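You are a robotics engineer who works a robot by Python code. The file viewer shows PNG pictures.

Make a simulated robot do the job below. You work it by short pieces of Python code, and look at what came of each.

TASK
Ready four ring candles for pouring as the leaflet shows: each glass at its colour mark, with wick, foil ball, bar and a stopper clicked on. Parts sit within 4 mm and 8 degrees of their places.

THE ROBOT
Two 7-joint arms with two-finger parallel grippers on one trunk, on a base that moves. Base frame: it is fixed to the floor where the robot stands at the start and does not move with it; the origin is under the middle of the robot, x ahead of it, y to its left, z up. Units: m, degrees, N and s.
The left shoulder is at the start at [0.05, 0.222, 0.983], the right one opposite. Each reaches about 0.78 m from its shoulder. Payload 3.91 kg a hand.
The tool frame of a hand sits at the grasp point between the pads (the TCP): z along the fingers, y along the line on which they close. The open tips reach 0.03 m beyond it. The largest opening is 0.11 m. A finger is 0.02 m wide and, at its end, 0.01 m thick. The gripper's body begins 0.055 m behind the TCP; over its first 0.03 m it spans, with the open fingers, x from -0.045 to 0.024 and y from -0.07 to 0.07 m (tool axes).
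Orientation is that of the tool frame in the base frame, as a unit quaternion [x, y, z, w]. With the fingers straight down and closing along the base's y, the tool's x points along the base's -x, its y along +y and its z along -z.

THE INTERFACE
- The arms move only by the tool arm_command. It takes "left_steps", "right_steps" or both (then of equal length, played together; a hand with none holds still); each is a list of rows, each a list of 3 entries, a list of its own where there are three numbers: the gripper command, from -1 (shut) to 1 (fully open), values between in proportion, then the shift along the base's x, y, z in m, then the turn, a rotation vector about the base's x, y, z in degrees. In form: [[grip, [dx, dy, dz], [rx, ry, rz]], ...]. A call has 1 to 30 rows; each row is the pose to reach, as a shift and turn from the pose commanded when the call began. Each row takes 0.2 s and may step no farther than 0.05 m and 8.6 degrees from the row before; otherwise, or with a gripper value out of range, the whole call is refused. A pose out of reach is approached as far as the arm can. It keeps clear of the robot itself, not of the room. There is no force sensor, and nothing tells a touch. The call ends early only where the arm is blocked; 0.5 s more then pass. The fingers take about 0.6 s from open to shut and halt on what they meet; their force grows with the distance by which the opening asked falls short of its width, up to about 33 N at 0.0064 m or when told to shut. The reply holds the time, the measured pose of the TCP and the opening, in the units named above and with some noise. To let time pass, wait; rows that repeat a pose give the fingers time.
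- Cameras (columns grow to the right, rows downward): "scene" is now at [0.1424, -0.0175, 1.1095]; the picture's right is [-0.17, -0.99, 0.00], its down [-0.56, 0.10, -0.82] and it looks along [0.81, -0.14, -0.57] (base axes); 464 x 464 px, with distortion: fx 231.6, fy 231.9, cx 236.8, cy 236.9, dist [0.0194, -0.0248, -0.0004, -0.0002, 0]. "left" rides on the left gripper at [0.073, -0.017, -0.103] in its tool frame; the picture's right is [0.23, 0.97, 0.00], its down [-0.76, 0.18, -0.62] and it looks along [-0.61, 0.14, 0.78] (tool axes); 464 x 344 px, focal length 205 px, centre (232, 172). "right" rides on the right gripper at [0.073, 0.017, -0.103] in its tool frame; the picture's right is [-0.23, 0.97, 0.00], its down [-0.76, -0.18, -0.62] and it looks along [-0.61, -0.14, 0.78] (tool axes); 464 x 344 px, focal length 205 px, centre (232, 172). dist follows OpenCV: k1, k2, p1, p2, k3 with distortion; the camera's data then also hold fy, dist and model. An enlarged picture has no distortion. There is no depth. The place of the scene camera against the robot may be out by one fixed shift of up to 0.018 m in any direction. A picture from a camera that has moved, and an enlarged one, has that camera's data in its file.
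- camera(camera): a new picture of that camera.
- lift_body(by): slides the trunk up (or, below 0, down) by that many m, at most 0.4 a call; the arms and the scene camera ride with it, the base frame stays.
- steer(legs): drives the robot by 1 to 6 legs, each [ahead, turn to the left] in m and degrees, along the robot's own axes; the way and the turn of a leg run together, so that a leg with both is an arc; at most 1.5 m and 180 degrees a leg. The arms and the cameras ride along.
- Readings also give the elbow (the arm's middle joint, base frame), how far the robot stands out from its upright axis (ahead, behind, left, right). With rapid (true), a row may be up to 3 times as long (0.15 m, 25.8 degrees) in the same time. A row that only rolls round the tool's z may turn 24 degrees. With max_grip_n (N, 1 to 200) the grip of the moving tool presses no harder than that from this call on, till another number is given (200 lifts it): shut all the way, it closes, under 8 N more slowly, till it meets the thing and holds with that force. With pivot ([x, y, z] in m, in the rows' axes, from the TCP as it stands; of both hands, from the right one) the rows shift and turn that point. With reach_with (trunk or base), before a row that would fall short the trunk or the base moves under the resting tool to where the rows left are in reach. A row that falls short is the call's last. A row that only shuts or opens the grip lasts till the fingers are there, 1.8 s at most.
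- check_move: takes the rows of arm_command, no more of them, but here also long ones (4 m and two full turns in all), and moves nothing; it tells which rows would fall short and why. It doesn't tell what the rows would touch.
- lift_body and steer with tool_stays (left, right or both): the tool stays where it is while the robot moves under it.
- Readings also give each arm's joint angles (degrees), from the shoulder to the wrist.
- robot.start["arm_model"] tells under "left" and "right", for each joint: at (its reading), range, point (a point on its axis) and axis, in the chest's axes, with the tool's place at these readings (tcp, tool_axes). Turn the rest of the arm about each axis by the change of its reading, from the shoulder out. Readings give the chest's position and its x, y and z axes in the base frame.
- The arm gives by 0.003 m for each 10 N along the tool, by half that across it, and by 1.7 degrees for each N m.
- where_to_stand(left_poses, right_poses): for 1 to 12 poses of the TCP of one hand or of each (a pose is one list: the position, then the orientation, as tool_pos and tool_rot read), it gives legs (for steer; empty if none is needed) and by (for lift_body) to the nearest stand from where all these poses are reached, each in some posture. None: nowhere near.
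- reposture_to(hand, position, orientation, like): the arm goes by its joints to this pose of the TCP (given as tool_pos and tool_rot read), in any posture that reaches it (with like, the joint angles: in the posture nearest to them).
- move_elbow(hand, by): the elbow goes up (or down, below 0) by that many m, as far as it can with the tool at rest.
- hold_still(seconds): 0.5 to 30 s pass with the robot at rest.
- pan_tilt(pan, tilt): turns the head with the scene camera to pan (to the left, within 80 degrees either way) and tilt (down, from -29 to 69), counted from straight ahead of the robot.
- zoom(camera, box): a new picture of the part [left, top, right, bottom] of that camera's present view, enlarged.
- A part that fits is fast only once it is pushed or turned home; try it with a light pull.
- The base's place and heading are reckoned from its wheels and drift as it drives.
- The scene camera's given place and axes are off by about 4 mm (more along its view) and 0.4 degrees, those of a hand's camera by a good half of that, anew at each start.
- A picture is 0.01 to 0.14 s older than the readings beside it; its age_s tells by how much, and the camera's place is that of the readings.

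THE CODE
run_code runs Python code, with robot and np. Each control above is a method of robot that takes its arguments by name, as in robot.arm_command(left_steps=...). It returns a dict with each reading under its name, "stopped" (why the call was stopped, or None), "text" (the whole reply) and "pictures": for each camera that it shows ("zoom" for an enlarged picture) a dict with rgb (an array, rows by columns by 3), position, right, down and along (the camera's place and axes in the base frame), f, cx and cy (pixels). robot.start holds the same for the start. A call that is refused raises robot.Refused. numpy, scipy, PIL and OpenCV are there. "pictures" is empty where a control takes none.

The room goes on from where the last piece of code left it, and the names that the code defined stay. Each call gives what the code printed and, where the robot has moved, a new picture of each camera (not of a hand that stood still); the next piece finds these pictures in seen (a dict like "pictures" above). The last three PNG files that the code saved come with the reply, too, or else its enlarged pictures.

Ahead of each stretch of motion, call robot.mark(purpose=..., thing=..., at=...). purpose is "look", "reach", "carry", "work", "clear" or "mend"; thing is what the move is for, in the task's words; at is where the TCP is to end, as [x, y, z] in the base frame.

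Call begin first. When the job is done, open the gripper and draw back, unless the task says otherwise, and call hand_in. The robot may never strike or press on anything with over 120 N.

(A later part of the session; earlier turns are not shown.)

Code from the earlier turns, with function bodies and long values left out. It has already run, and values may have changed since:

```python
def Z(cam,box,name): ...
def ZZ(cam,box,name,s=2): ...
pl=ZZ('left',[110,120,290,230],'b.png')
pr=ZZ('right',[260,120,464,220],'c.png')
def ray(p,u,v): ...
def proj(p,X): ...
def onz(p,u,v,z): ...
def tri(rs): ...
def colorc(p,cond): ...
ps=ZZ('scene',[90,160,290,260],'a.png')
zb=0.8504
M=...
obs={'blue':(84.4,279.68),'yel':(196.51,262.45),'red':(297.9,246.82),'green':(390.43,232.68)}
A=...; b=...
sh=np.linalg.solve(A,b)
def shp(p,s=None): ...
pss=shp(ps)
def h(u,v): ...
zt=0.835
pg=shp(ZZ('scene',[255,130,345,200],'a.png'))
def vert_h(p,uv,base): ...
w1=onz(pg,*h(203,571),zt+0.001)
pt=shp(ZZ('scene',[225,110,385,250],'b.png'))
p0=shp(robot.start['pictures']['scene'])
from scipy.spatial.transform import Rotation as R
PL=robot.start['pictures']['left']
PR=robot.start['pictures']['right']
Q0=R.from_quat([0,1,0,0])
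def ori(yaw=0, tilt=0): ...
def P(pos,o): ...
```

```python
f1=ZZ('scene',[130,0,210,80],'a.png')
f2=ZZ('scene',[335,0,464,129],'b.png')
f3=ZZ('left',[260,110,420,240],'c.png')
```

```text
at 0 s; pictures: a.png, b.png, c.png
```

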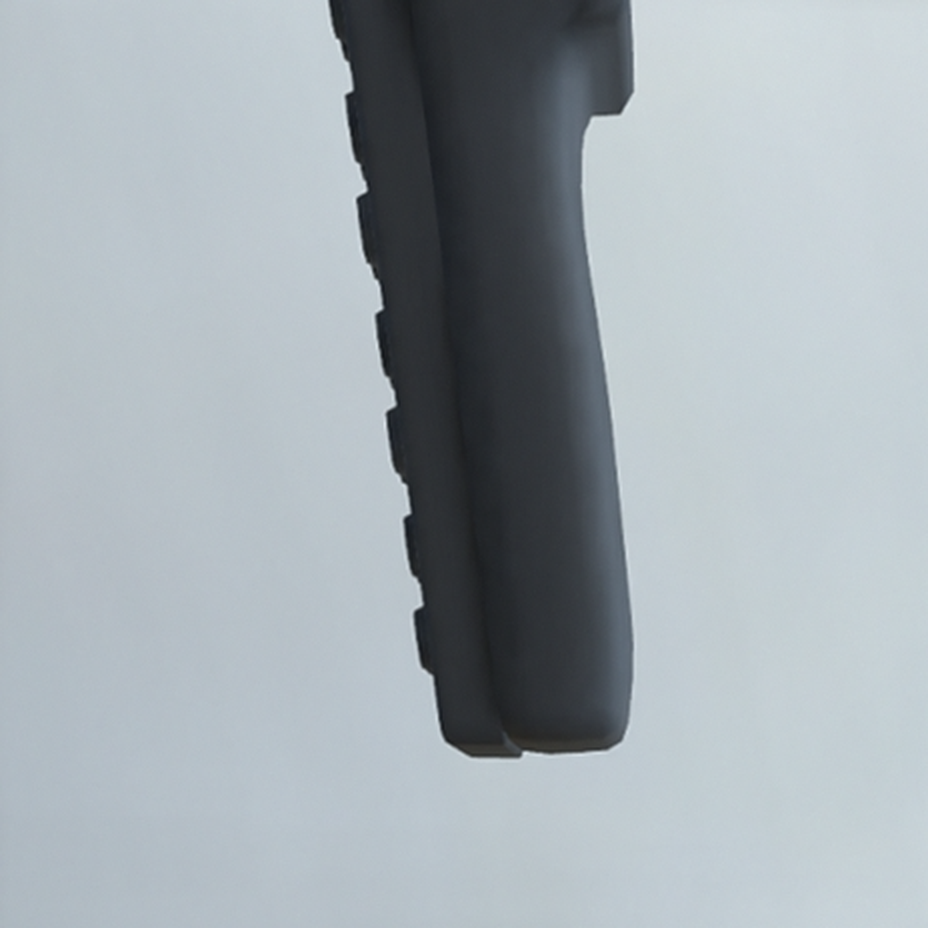

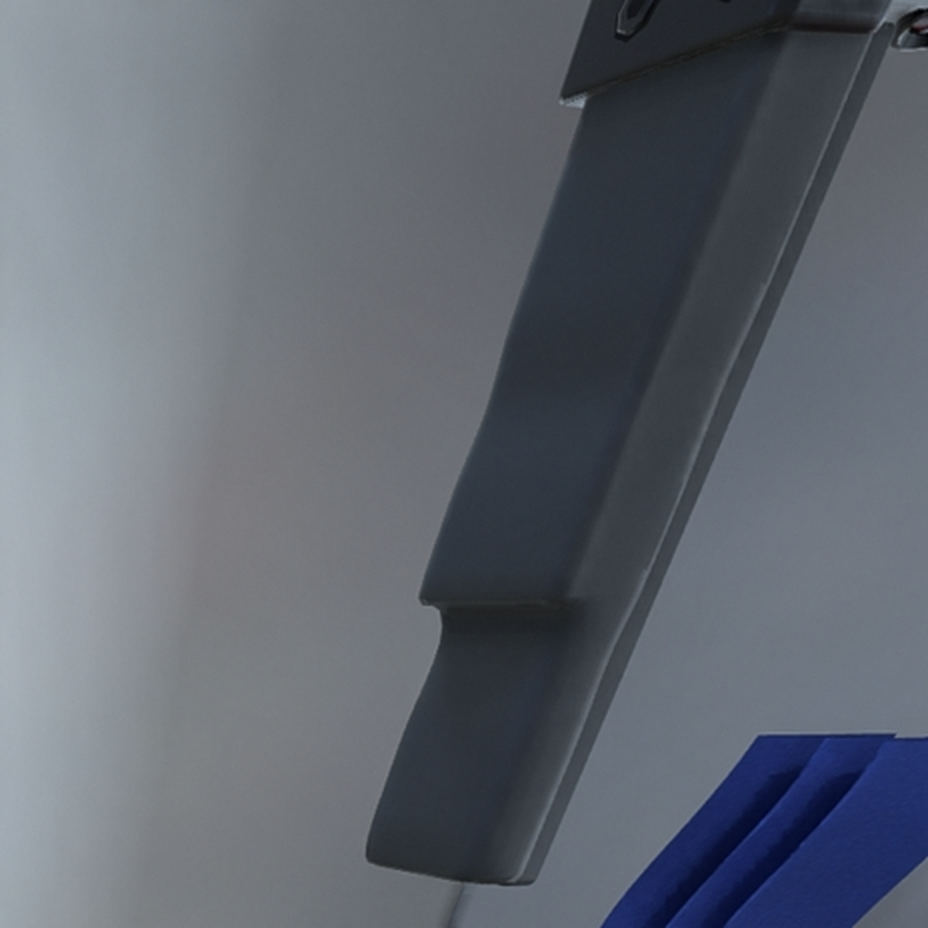

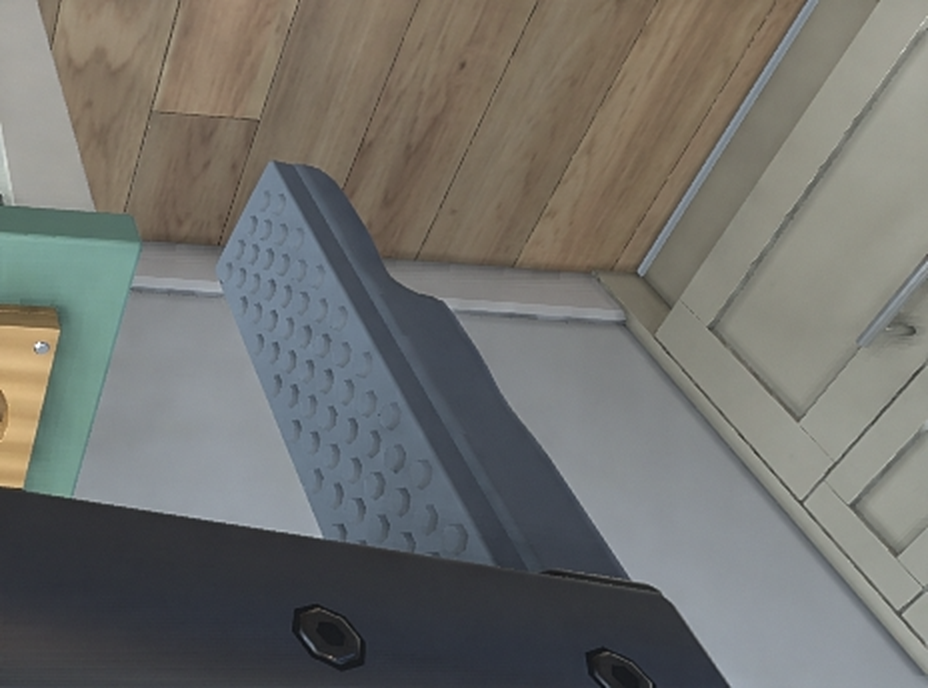

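```python
t1=shp(ZZ('scene',[100,165,178,243],'a.png'))
t2=shp(ZZ('scene',[160,150,238,228],'b.png'))
t3=shp(ZZ('scene',[200,150,278,228],'c.png'))
```

```text
at 0 s; pictures: a.png, b.png, c.png
```

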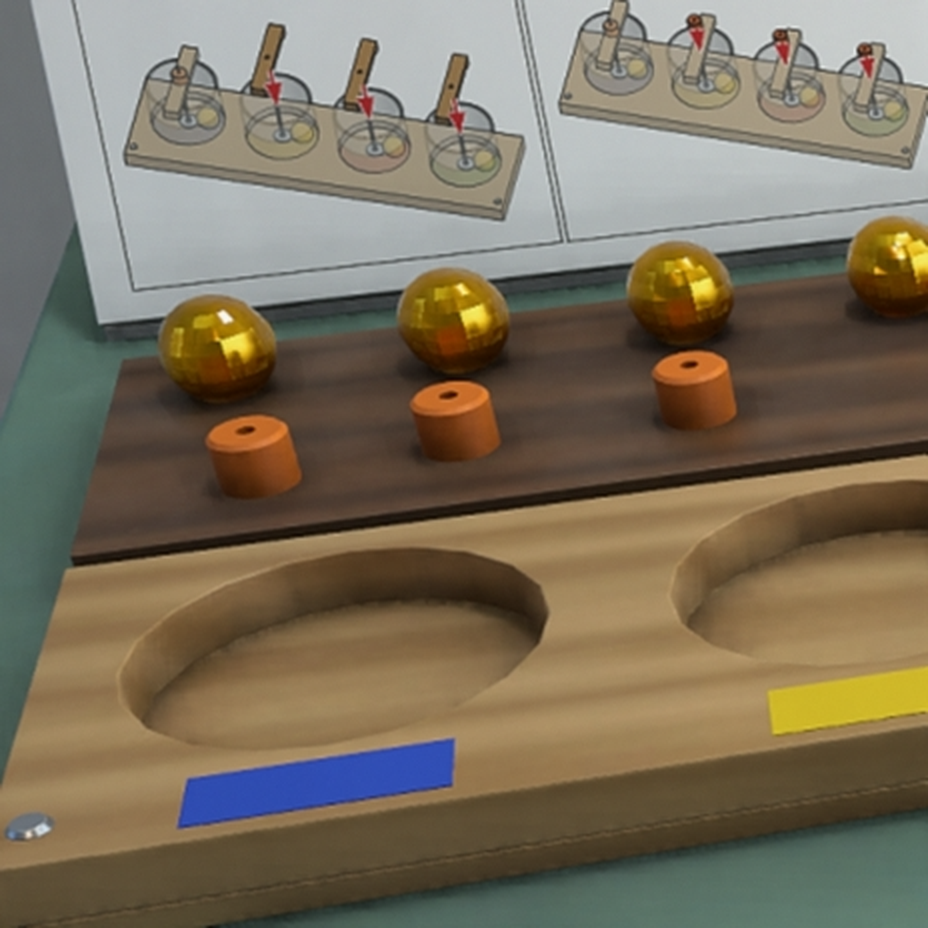

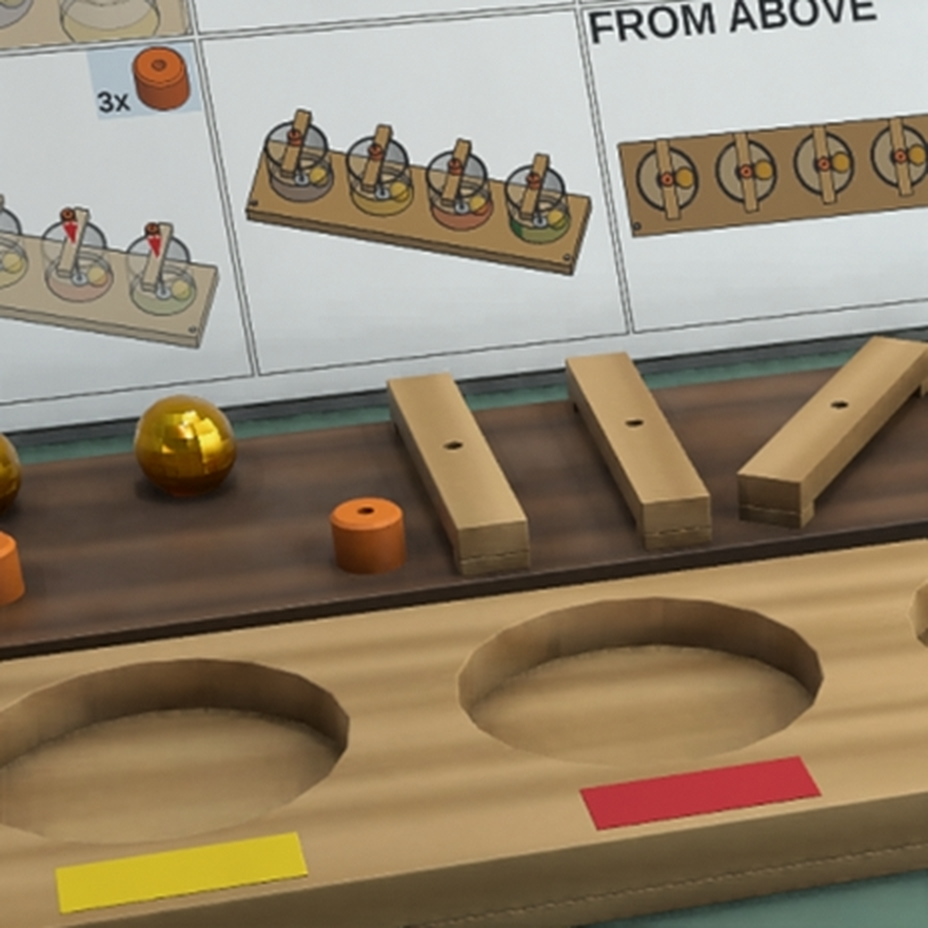

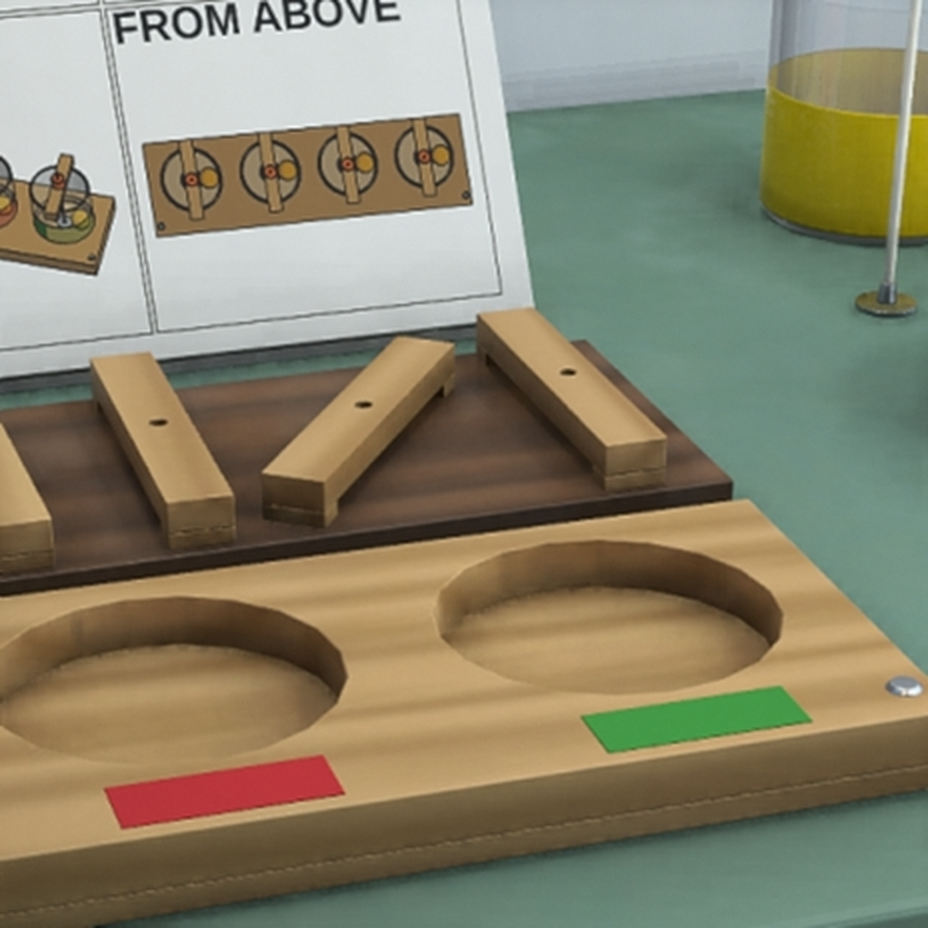

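```python
def onplane(p,u,v,X0,n):
    o,d=ray(p,u,v); n=np.array(n,float); return o+d*((np.array(X0)-o)@n)/(d@n)
f1s=shp(f1)
for uv in [(443,741),(630,735),(632,620),(582,160),(632,95),(630,5),(352,95),(335,5)]:
    print(uv,onplane(f1s,*h(*uv),[0.328,0,0],[1,0,0]))
# left hand cam, finger edge at tool x=+0.01 -> base x=0.328
for uv in [(273,161),(318,168),(388,272),(441,300),(510,400),(630,580),(503,565)]:
    print(uv,onplane(f3,*h(*uv),[0.328,0,0],[1,0,0]))
ztr=0.839
print('balls')
for p,uv,rp in [(t1,(217,349),56),(t1,(453,320),54),(t1,(680,293),53),(t2,(185,445),50.5)]:
    X=onz(p,*h(*uv),ztr+0.012); print(X, 2*rp/2/p['f']*((X-p['position'])@p['along']))
print('stoppers')
for p,uv,w in [(t1,(246,430),84),(t1,(449,395),80),(t1,(689,365),76),(t2,(366,510),73)]:
    X=onz(p,*h(*uv),ztr+0.014); print(X, w/2/p['f']*((X-p['position'])@p['along']))
print('bars')
for p,uv in [(t2,(453,444)),(t2,(634,422)),(t2,(839,404)),(t3,(568,372))]:
    print(onz(p,*h(*uv),ztr+0.012))
for uv in [(388,380),(447,374),(457,529),(525,520)]: print(onz(t2,*h(*uv),ztr+0.012))
```

```text
(443, 741) [ 0.328  -0.011   1.1143]
(630, 735) [ 0.328  -0.0213  1.1146]
(632, 620) [ 0.328  -0.022   1.1197]
(582, 160) [ 0.328  -0.0218  1.138 ]
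(632, 95) [ 0.328  -0.0247  1.1405]
(630, 5) [ 0.328  -0.025   1.1437]
(352, 95) [ 0.328  -0.0109  1.14  ]
(335, 5) [ 0.328  -0.0107  1.1432]
(273, 161) [0.328  0.1015 1.107 ]
(318, 168) [0.328  0.1087 1.1061]
(388, 272) [0.328  0.1098 1.1312]
(441, 300) [0.328  0.1154 1.1353]
(510, 400) [0.328  0.1158 1.1533]
(630, 580) [0.328  0.1159 1.1777]
(503, 565) [0.328  0.1026 1.1785]
balls
[0.7559 0.1885 0.851 ] 0.0246972091982413
[0.7633 0.1399 0.851 ] 0.024310085945235156
[0.7701 0.0911 0.851 ] 0.024330661394691082
[0.7776 0.0425 0.851 ] 0.023716449452447955
stoppers
[0.7082 0.1712 0.853 ] 0.017390071765807064
[0.7185 0.1327 0.853 ] 0.016956194814968673
[0.7253 0.0842 0.853 ] 0.01644386729702916
[0.7287 0.0008 0.853 ] 0.016220168990110296
bars
[ 0.7676 -0.0195  0.851 ]
[ 0.7736 -0.0626  0.851 ]
[ 0.7764 -0.1125  0.851 ]
[ 0.7883 -0.1659  0.851 ]
[ 0.8104 -0.0051  0.851 ]
[ 0.8119 -0.0195  0.851 ]
[ 0.7197 -0.0188  0.851 ]
[ 0.7219 -0.0339  0.851 ]
at 0 s; pictures: none, as the robot has not moved
```

```python
from scipy.optimize import least_squares
AM=robot.start['arm_model']
def fk(hand,q,full=False):
    m=AM[hand]; Rm=np.eye(3); t=np.zeros(3); pts=[]
    for a,p,q0,qi in zip(m['axis'],m['point'],m['at'],q):
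        a=np.array(a);a=a/np.linalg.norm(a);p=np.array(p)
        pts.append(Rm@p+t)
        Ri=R.from_rotvec(a*np.radians(qi-q0)).as_matrix()
        t=t+Rm@(p-Ri@p); Rm=Rm@Ri
    X=Rm@np.array(m['tcp'])+t; Ro=Rm@np.array(m['tool_axes']).T
    return (X,Ro,pts) if full else (X,Ro)
def ik(hand,X,Ro,q0,margin=3,w=1e-5):
    rg=np.array(AM[hand]['range']); lo=rg[:,0]+margin; hi=rg[:,1]-margin
    q0=np.clip(q0,lo+1e-3,hi-1e-3)
    def f(q):
        x,r=fk(hand,q)
        return np.r_[x-X,0.2*R.from_matrix(r@Ro.T).as_rotvec(),w*(q-q0)]
    s=least_squares(f,q0,bounds=(lo,hi),x_scale=50,max_nfev=60)
    return s.x,np.linalg.norm(s.fun[:6])
def tochest(stand,X,o):
    bx,by,hd,z=stand; Rz=R.from_euler('z',hd,degrees=True)
    return Rz.inv().apply(np.array(X)-[bx,by,z]),(Rz.inv()*o).as_matrix()
def wristdist(hand,stand,X,o):
    x,r=tochest(stand,X,o); w=x-r[:,2]*0.19
    return np.linalg.norm(w-np.array([0.05,0.2222 if hand=='left' else -0.2222,0]))
x,r,pts=fk('right',AM['right']['at'],True); print(np.array(pts))
print(np.linalg.norm(pts[3]-pts[1]),np.linalg.norm(pts[5]-pts[3]))
q=np.array(AM['right']['at']);q[3]=2;x,r,pts=fk('right',q,True);print('max',np.linalg.norm(pts[5]-pts[1]))
for stand in [(0.26,-0.08,7.5,1.08),(0.3,-0.1,7.5,1.08),(0.3,-0.15,7.5,1.08),(0.3,-0.15,20,1.08),(0.33,-0.12,7.5,1.08)]:
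    print(stand)
    for nm,X in dict(w3=(1.02,-0.362,0.93),yel=(0.945,-0.297,0.9),r1=(0.6186,0.1365,0.93),green=(0.655,-0.43,0.9),ball1=(0.756,0.188,0.87)).items():
        print('  ',nm,[round(wristdist('right',stand,X,ori(0,t)),3) for t in (0,15,30,45)],'left',round(wristdist('left',stand,X,ori(0,0)),3))
```

```text
[[ 0.05   -0.1578  0.    ]
 [ 0.05   -0.2222  0.    ]
 [ 0.0602 -0.2823  0.0653]
 [ 0.0996 -0.4118  0.2249]
 [ 0.1731 -0.3667  0.263 ]
 [ 0.3195 -0.2459  0.3112]
 [ 0.3196 -0.2458  0.2562]]
0.29830911819788547 0.2886633159928708
max 0.5862151464691138
(0.26, -0.08, 7.5, 1.08)
   w3 [np.float64(0.686), np.float64(0.637), np.float64(0.591), np.float64(0.552)] left 0.898
   yel [np.float64(0.607), np.float64(0.557), np.float64(0.512), np.float64(0.474)] left 0.799
   r1 [np.float64(0.515), np.float64(0.489), np.float64(0.469), np.float64(0.455)] left 0.341
   green [np.float64(0.345), np.float64(0.3), np.float64(0.26), np.float64(0.232)] left 0.688
   ball1 [np.float64(0.638), np.float64(0.607), np.float64(0.581), np.float64(0.564)] left 0.478
(0.3, -0.1, 7.5, 1.08)
   w3 [np.float64(0.644), np.float64(0.595), np.float64(0.549), np.float64(0.51)] left 0.854
   yel [np.float64(0.567), np.float64(0.518), np.float64(0.472), np.float64(0.435)] left 0.755
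   r1 [np.float64(0.512), np.float64(0.49), np.float64(0.473), np.float64(0.463)] left 0.301
   green [np.float64(0.3), np.float64(0.255), np.float64(0.216), np.float64(0.189)] left 0.65
   ball1 [np.float64(0.628), np.float64(0.6), np.float64(0.578), np.float64(0.563)] left 0.44
(0.3, -0.15, 7.5, 1.08)
   w3 [np.float64(0.643), np.float64(0.593), np.float64(0.547), np.float64(0.507)] left 0.827
   yel [np.float64(0.57), np.float64(0.522), np.float64(0.476), np.float64(0.44)] left 0.728
   r1 [np.float64(0.556), np.float64(0.536), np.float64(0.521), np.float64(0.512)] left 0.307
   green [np.float64(0.284), np.float64(0.237), np.float64(0.194), np.float64(0.163)] left 0.607
   ball1 [np.float64(0.669), np.float64(0.643), np.float64(0.622), np.float64(0.608)] left 0.45
(0.3, -0.15, 20, 1.08)
   w3 [np.float64(0.599), np.float64(0.549), np.float64(0.503), np.float64(0.463)] left 0.869
   yel [np.float64(0.524), np.float64(0.475), np.float64(0.43), np.float64(0.393)] left 0.77
   r1 [np.float64(0.518), np.float64(0.501), np.float64(0.489), np.float64(0.482)] left 0.355
   green [np.float64(0.248), np.float64(0.203), np.float64(0.164), np.float64(0.139)] left 0.635
   ball1 [np.float64(0.626), np.float64(0.602), np.float64(0.582), np.float64(0.571)] left 0.498
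(0.33, -0.12, 7.5, 1.08)
   w3 [np.float64(0.613), np.float64(0.564), np.float64(0.517), np.float64(0.478)] left 0.818
   yel [np.float64(0.538), np.float64(0.489), np.float64(0.443), np.float64(0.406)] left 0.719
   r1 [np.float64(0.517), np.float64(0.498), np.float64(0.484), np.float64(0.477)] left 0.273
   green [np.float64(0.265), np.float64(0.219), np.float64(0.18), np.float64(0.155)] left 0.617
   ball1 [np.float64(0.627), np.float64(0.602), np.float64(0.581), np.float64(0.569)] left 0.414
at 0 s; pictures: none, as the robot has not moved
```

```python
g1=shp(ZZ('scene',[238,120,316,198],'a.png'))
g2=shp(ZZ('scene',[300,130,378,208],'b.png'))
g3=shp(ZZ('scene',[150,230,330,345],'c.png'))
```

```text
at 0 s; pictures: a.png, b.png, c.png
```

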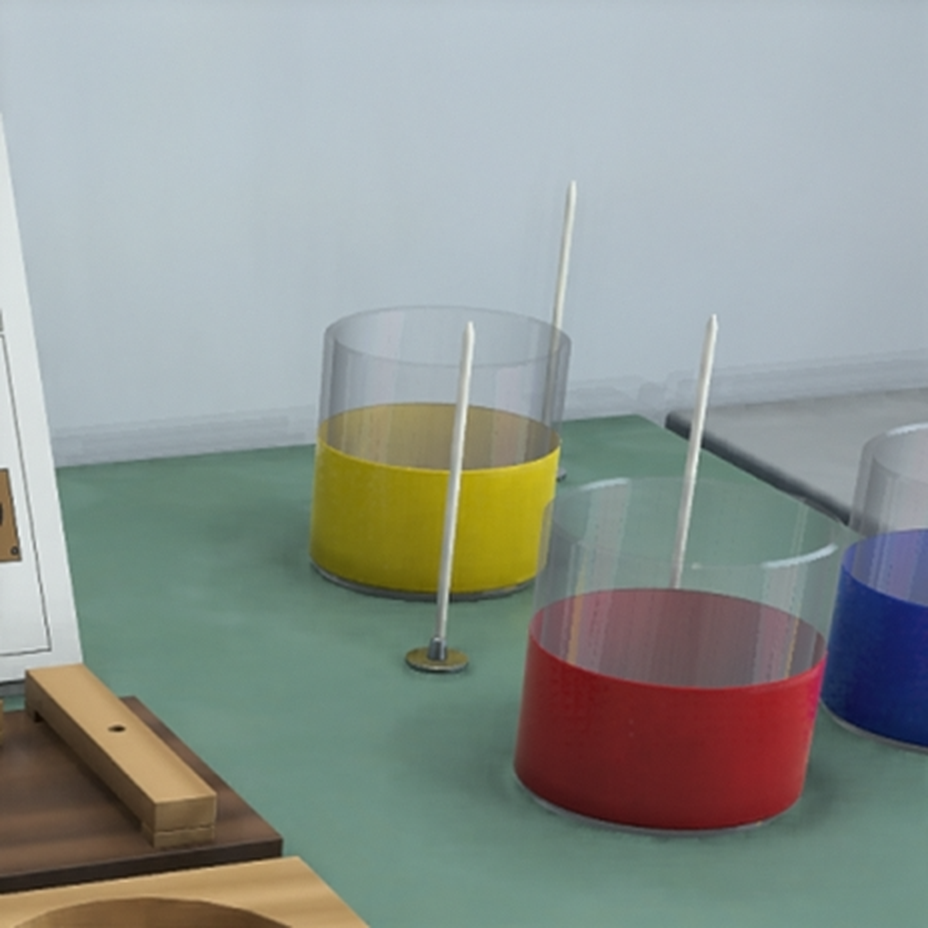

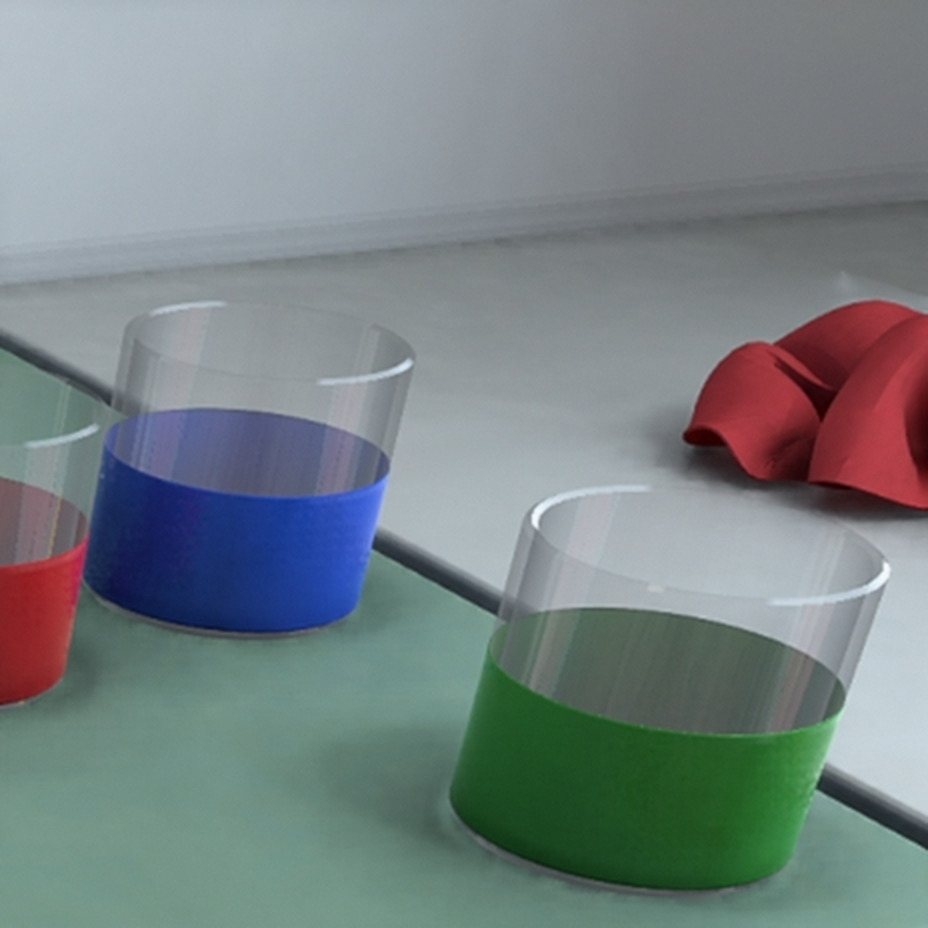

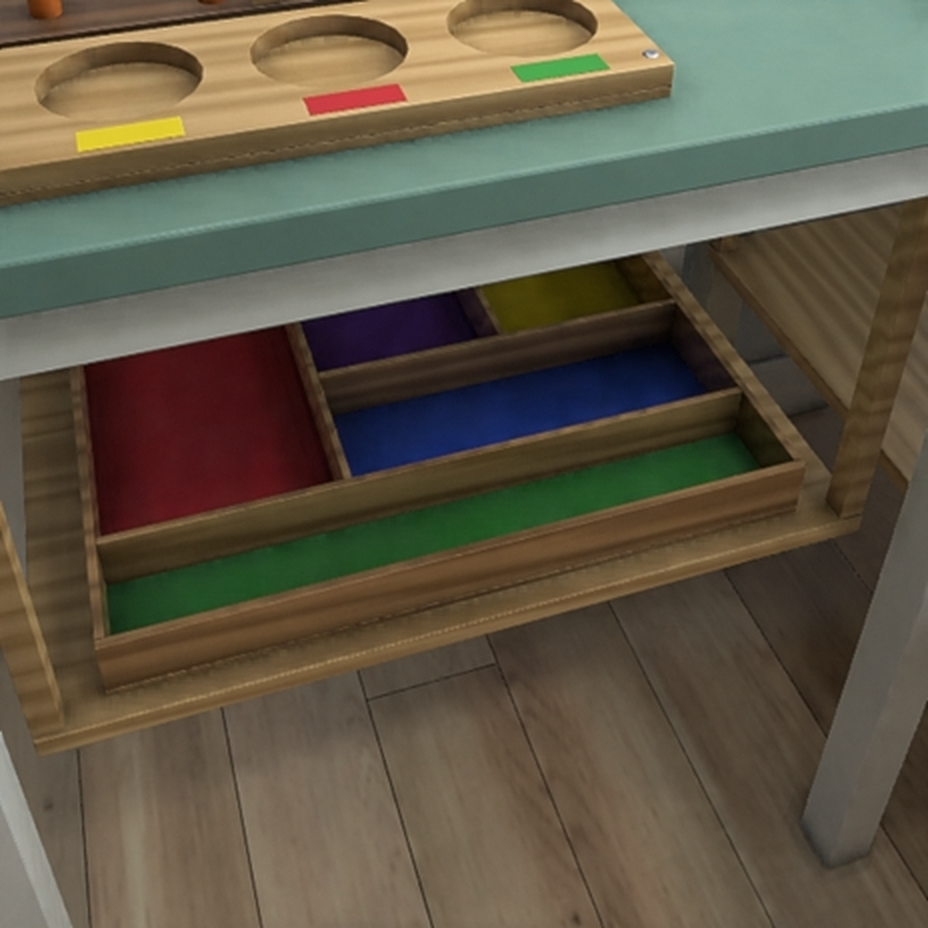

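```python
import time
def iks(hand,stand,X,o,q0=None,n=8):
    x,r=tochest(stand,X,o); rg=np.array(AM[hand]['range']); rng=np.random.default_rng(0); out=[]
    for i in range(n):
        s=np.array(AM[hand]['at']) if i==0 else rg[:,0]+(rg[:,1]-rg[:,0])*rng.uniform(.15,.85,7)
        q,e=ik(hand,x,r,s,margin=6)
        out.append((e,q))
    return out
t0=time.time()
for z in (0.983,1.08,1.16):
    stand=(0.30,-0.13,7.5,z); print(stand)
    for nm,hand,X,o in [('w3','right',(1.02,-0.362,0.93),ori(0,35)),('yel','right',(0.945,-0.297,0.9),ori(0,15)),('r1','right',(0.6186,0.1365,0.9),ori(52,0)),('r1hi','right',(0.6186,0.1365,1.0),ori(7,0)),('green','right',(0.655,-0.43,0.9),ori(0,0)),('r4','right',(0.654,-0.147,0.98),ori(7,0)),('ball1','left',(0.756,0.188,0.87),ori(7,0)),('r4L','left',(0.654,-0.147,0.98),ori(-82,0)),('r1L','left',(0.6186,0.1365,0.98),ori(-82,0)),('r1L2','left',(0.6186,0.1365,0.98),ori(97,0))]:
        e,q=iks(hand,stand,X,o,n=1)[0]; print('  ',nm,round(e,4),q.round(0))
print(time.time()-t0)
```

```text
(0.3, -0.13, 7.5, 0.983)
   w3 0.0269 [ -60.  141.   54.   66.  -81.   50. -147.]
   yel 0.0386 [ -60.  141.   59.   77.  -75.   66. -140.]
   r1 0.2567 [ -60.  141.   78.  129.  -71.   42. -137.]
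   r1hi 0.2548 [-60. 141.  89. 124. -64.  49. -93.]
   green 0.0 [ -11.  102.   28.  124.  -71.   97. -133.]
   r4 0.0433 [ -58.  141.   90.  115.  -59.   89. -102.]
   ball1 0.0 [ 110.   46. -106.   87.  104.  -90.   39.]
   r4L 0.0 [ 115.    3.  -82.   87.  115. -100.   -2.]
   r1L 0.0 [ 117.   55.  -84.  114.  116. -109.  -26.]
   r1L2 0.0 [ 136.   54. -108.  114.  122.  -99.  147.]
(0.3, -0.13, 7.5, 1.08)
   w3 0.0432 [ -60.  141.   38.   75.  -82.   33. -138.]
   yel 0.0538 [ -60.  141.   44.   84.  -74.   48. -137.]
   r1 0.2729 [ -60.  141.   67.  132.  -79.   35. -136.]
   r1hi 0.2564 [-60. 141.  79. 128. -70.  42. -92.]
   green 0.0 [ -19.   98.   18.  129.  -85.   84. -132.]
   r4 0.0398 [ -60.  141.   77.  122.  -68.   75. -100.]
   ball1 0.0 [ 102.   46. -111.   89.   98.  -78.   40.]
   r4L 0.0 [108.   4. -91.  96. 108. -89.   1.]
   r1L 0.0 [111.  60. -95. 123. 106. -95. -26.]
   r1L2 0.0 [ 124.   59. -110.  123.  109.  -89.  151.]
(0.3, -0.13, 7.5, 1.16)
   w3 0.0752 [ -60.  141.   28.   82.  -91.   21. -126.]
   yel 0.0835 [ -60.  141.   33.   90.  -77.   34. -132.]
   r1 0.2968 [ -60.  141.   58.  134.  -86.   30. -135.]
   r1hi 0.2684 [-60. 141.  69. 131. -77.  36. -91.]
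   green 0.0 [ -35.  104.   14.  127.  -94.   65. -129.]
   r4 0.0524 [-60. 141.  62. 127. -77.  61. -99.]
   ball1 0.0 [  93.   44. -114.   86.   94.  -68.   40.]
   r4L 0.0 [ 102.    4. -100.   98.  101.  -79.    3.]
   r1L 0.0 [ 107.   60. -107.  126.   95.  -83.  -25.]
   r1L2 0.0 [ 111.   60. -112.  126.   96.  -81.  153.]
6.715200185775757
at 0 s; pictures: none, as the robot has not moved
```

```python
def ikc(hand,stand,X,o,q0,iters=60):
    # IK that centres joints in the null space
    x,r=tochest(stand,X,o); rg=np.array(AM[hand]['range']); mid=rg.mean(1); hw=(rg[:,1]-rg[:,0])/2
    def f(q):
        xx,rr=fk(hand,q)
        return np.r_[xx-x,0.2*R.from_matrix(rr@r.T).as_rotvec(),0.002*((q-mid)/hw)**3]
    s=least_squares(f,np.clip(q0,rg[:,0]+1,rg[:,1]-1),bounds=(rg[:,0],rg[:,1]),x_scale=50,max_nfev=iters)
    return s.x,np.linalg.norm(s.fun[:6])
stand=(0.30,-0.13,7.5,1.08)
rg=np.array(AM['right']['range']); rng=np.random.default_rng(1)
for i in range(14):
    s=rg[:,0]+(rg[:,1]-rg[:,0])*rng.uniform(.15,.85,7)
    q,e=ikc('right',stand,(0.772,-0.303,0.95),ori(7,0),s)
    print(round(e,4),q.round(0),fk('right',q,True)[2][3])
```

```text
0.0 [-51. 137.  48. 102. 116. -73.  45.] [ 0.234  -0.4149  0.1341]
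0.0 [ 106.   51. -100.  102.  100.  -91.   51.] [ 0.2456 -0.4412  0.0527]
0.0 [ 106.   51. -100.  102.  100.  -91.   51.] [ 0.2456 -0.4412  0.0527]
0.0 [ 107.   51. -101.  102.  -79.   90. -130.] [ 0.245  -0.4409  0.056 ]
0.0815 [-32. 147.   9. 102. -19.  48. 172.] [ 0.2001 -0.3818  0.2024]
0.0 [ 107.   51. -101.  102.  -79.   90. -130.] [ 0.245  -0.4409  0.056 ]
0.1376 [  29.   -6.   -3.  115.  164.  115. -172.] [ 0.2102 -0.1875 -0.2492]
0.0 [ 106.   51. -100.  102.  100.  -91.   51.] [ 0.2456 -0.4412  0.0528]
0.2037 [170.  33. 147. 144. -40. -13. 172.] [ 0.109  -0.3935  0.237 ]
0.0815 [-32. 147.   9. 102. -19.  48. 172.] [ 0.2001 -0.3818  0.2024]
0.0 [ 106.   51. -100.  102.  100.  -91.   51.] [ 0.2456 -0.4412  0.0527]
0.0268 [ 137.  -23.  147.   97. -133.  -65.  -40.] [ 0.2527 -0.1159  0.1914]
0.0268 [ 137.  -23.  147.   97. -133.  -65.  -40.] [ 0.2527 -0.1159  0.1914]
0.0 [ 106.   51. -100.  102.  100.  -91.   51.] [ 0.2456 -0.4412  0.0528]
at 0 s; pictures: none, as the robot has not moved
```

```python
robot.mark(purpose='reach',thing='glasses',at=[0.655,-0.34,1.2])
r=robot.lift_body(by=0.09); print(r['text'])
r=robot.steer(legs=[[0,-23.6],[0.322,0],[0,31.1]]); print(r['text'])
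```

```text
t: 1.6
left_tool_pos: [0.3378, 0.0489, 1.2274]
left_tool_rot: [0.0, 1.0, 0.0, -0.001]
left_grip_width: 0.1099
left_joint angles: [135.8, 16.6, -83.4, 77.4, 132.3, -115.3, 73.4]
left_elbow: [0.2521, 0.2877, 1.2814]
right_tool_pos: [0.3185, -0.2451, 1.1937]
right_tool_rot: [0.0, 1.0, 0.0, 0.0]
right_grip_width: 0.11
right_joint angles: [-8.8, 137.8, 44.7, 98.6, -36.6, 104.1, -140.6]
right_elbow: [0.0984, -0.4129, 1.301]
trunk travel left (down, up): [-0.315, 0.167]
robot x, y, heading: [0.0038, -0.0009, -0.0]
stands out: [0.383, 0.293, 0.353, 0.486]
chest position: [-0.0, -0.0011, 1.0727]
chest axes: [[1.0, 0.0, -0.0001], [0.0, 1.0, 0.0], [0.0001, 0.0, 1.0]]
head pan, tilt: [-9.7, 34.9]
t: 6.6
left_tool_pos: [0.6329, -0.0377, 1.2286]
left_tool_rot: [-0.063, 0.998, 0.001, 0.0]
left_grip_width: 0.1099
left_joint angles: [135.8, 16.7, -83.3, 77.4, 132.3, -115.3, 73.5]
left_elbow: [0.5143, 0.1897, 1.2824]
right_tool_pos: [0.6502, -0.3326, 1.1939]
right_tool_rot: [-0.063, 0.998, 0.002, -0.001]
right_grip_width: 0.11
right_joint angles: [-8.7, 137.8, 44.7, 98.5, -36.6, 104.2, -140.6]
right_elbow: [0.4522, -0.5268, 1.2964]
trunk travel left (down, up): [-0.314, 0.168]
robot x, y, heading: [0.304, -0.1294, 7.3]
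stands out: [0.383, 0.293, 0.353, 0.487]
chest position: [0.3026, -0.1282, 1.0725]
chest axes: [[0.9922, 0.1247, 0.0001], [-0.1247, 0.9922, 0.0002], [-0.0001, -0.0002, 1.0]]
head pan, tilt: [-9.7, 34.9]
at 7 s; pictures: scene, right, left
```

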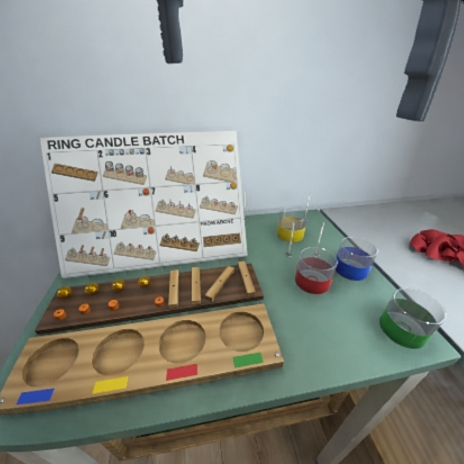

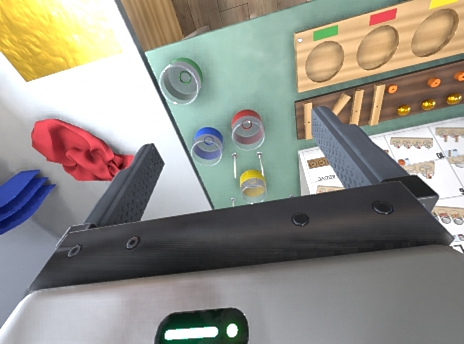

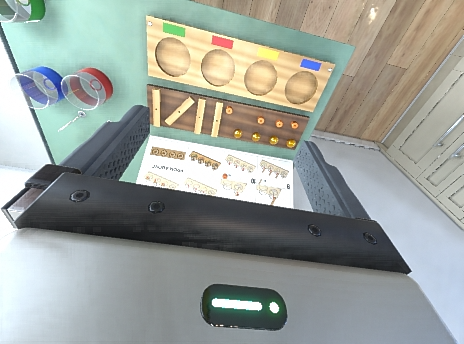

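```python
S0=dict(seen)
a1=ZZ('right',[185,95,305,215],'a.png')
a2=ZZ('scene',[235,180,355,300],'b.png')
a3=ZZ('right',[145,50,225,110],'c.png')
```

```text
at 7 s; pictures: a.png, b.png, c.png
```

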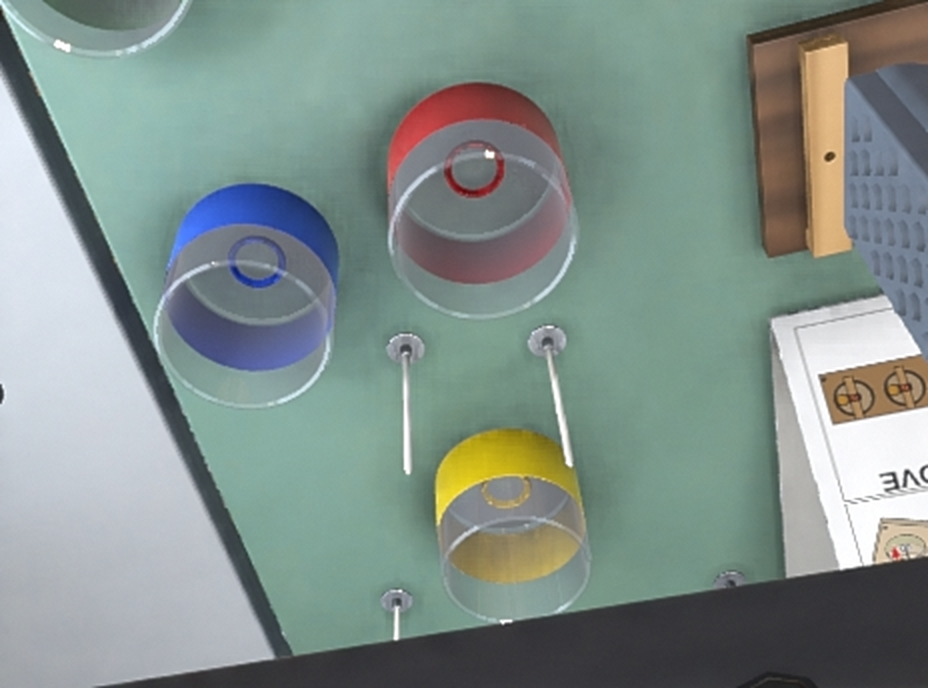

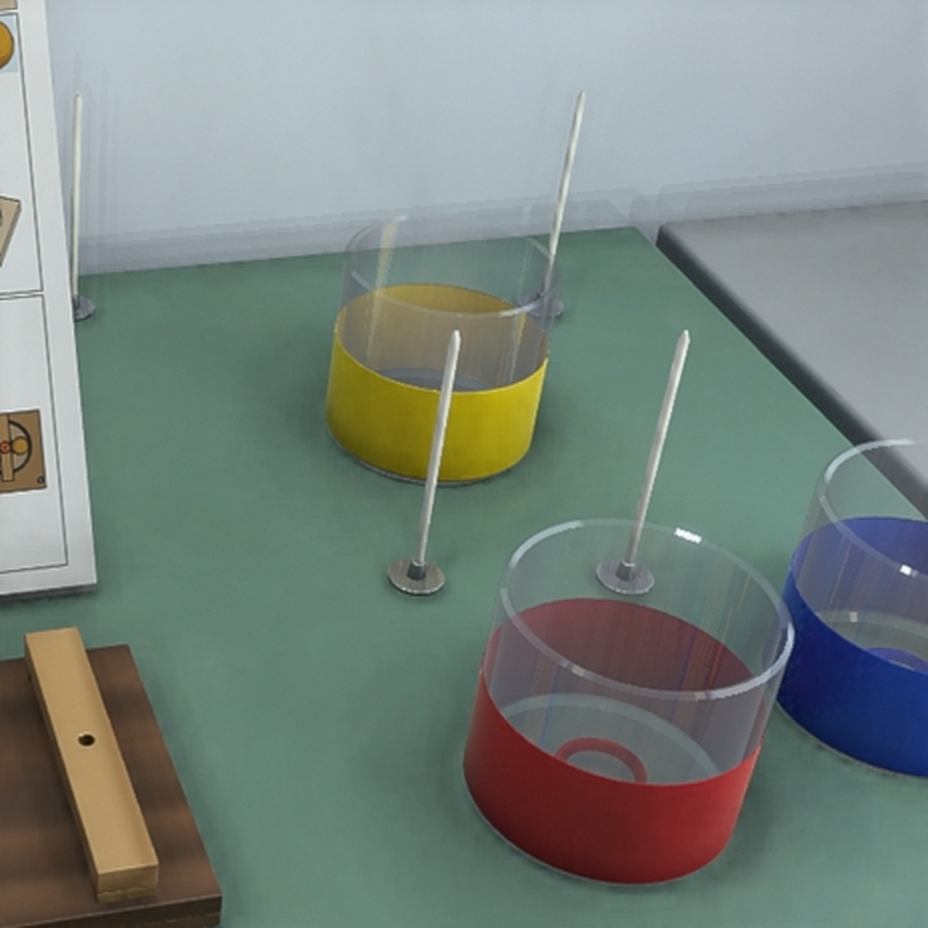

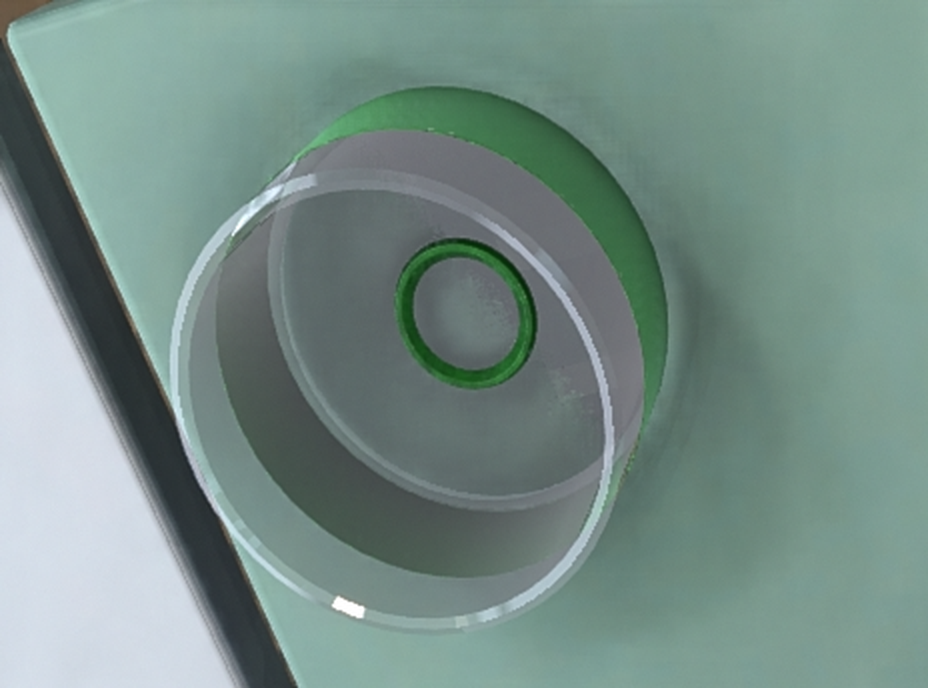

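```python
for c in ('scene','left','right'):
    ps_=[robot.camera(camera=c) for i in range(6)]
    print(c,np.array([np.r_[q['pictures'][c]['position'],q['pictures'][c]['along']] for q in ps_]))
print(ps_[0]['text'])
b1=ZZ('left',[135,10,335,160],'a.png')
b2=ZZ('right',[280,0,464,136],'b.png')
b3=ZZ('scene',[0,200,290,464],'c.png')
```

```text
scene [[ 0.4472 -0.1284  1.199   0.8194 -0.0364 -0.572 ]
 [ 0.4472 -0.1284  1.199   0.8194 -0.0364 -0.572 ]
 [ 0.4472 -0.1284  1.199   0.8194 -0.0364 -0.572 ]
 [ 0.4472 -0.1284  1.199   0.8194 -0.0364 -0.572 ]
 [ 0.4472 -0.1284  1.199   0.8194 -0.0364 -0.572 ]
 [ 0.4472 -0.1284  1.199   0.8194 -0.0364 -0.572 ]]
left [[ 0.5635 -0.0632  1.3317  0.5829  0.2169 -0.783 ]
 [ 0.5635 -0.0632  1.3317  0.5829  0.2169 -0.783 ]
 [ 0.5635 -0.0632  1.3317  0.5829  0.2169 -0.783 ]
 [ 0.5635 -0.0632  1.3317  0.5829  0.2169 -0.783 ]
 [ 0.5635 -0.0632  1.3317  0.5829  0.2169 -0.783 ]
 [ 0.5635 -0.0632  1.3317  0.5829  0.2169 -0.783 ]]
right [[ 0.5755 -0.3241  1.2955  0.6196 -0.0625 -0.7825]
 [ 0.5755 -0.3241  1.2955  0.6196 -0.0625 -0.7825]
 [ 0.5755 -0.3241  1.2955  0.6196 -0.0625 -0.7825]
 [ 0.5755 -0.3241  1.2955  0.6196 -0.0625 -0.7825]
 [ 0.5755 -0.3241  1.2955  0.6196 -0.0625 -0.7825]
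 [ 0.5755 -0.3241  1.2955  0.6196 -0.0625 -0.7825]]
taken
at 7 s; pictures: a.png, b.png, c.png
```

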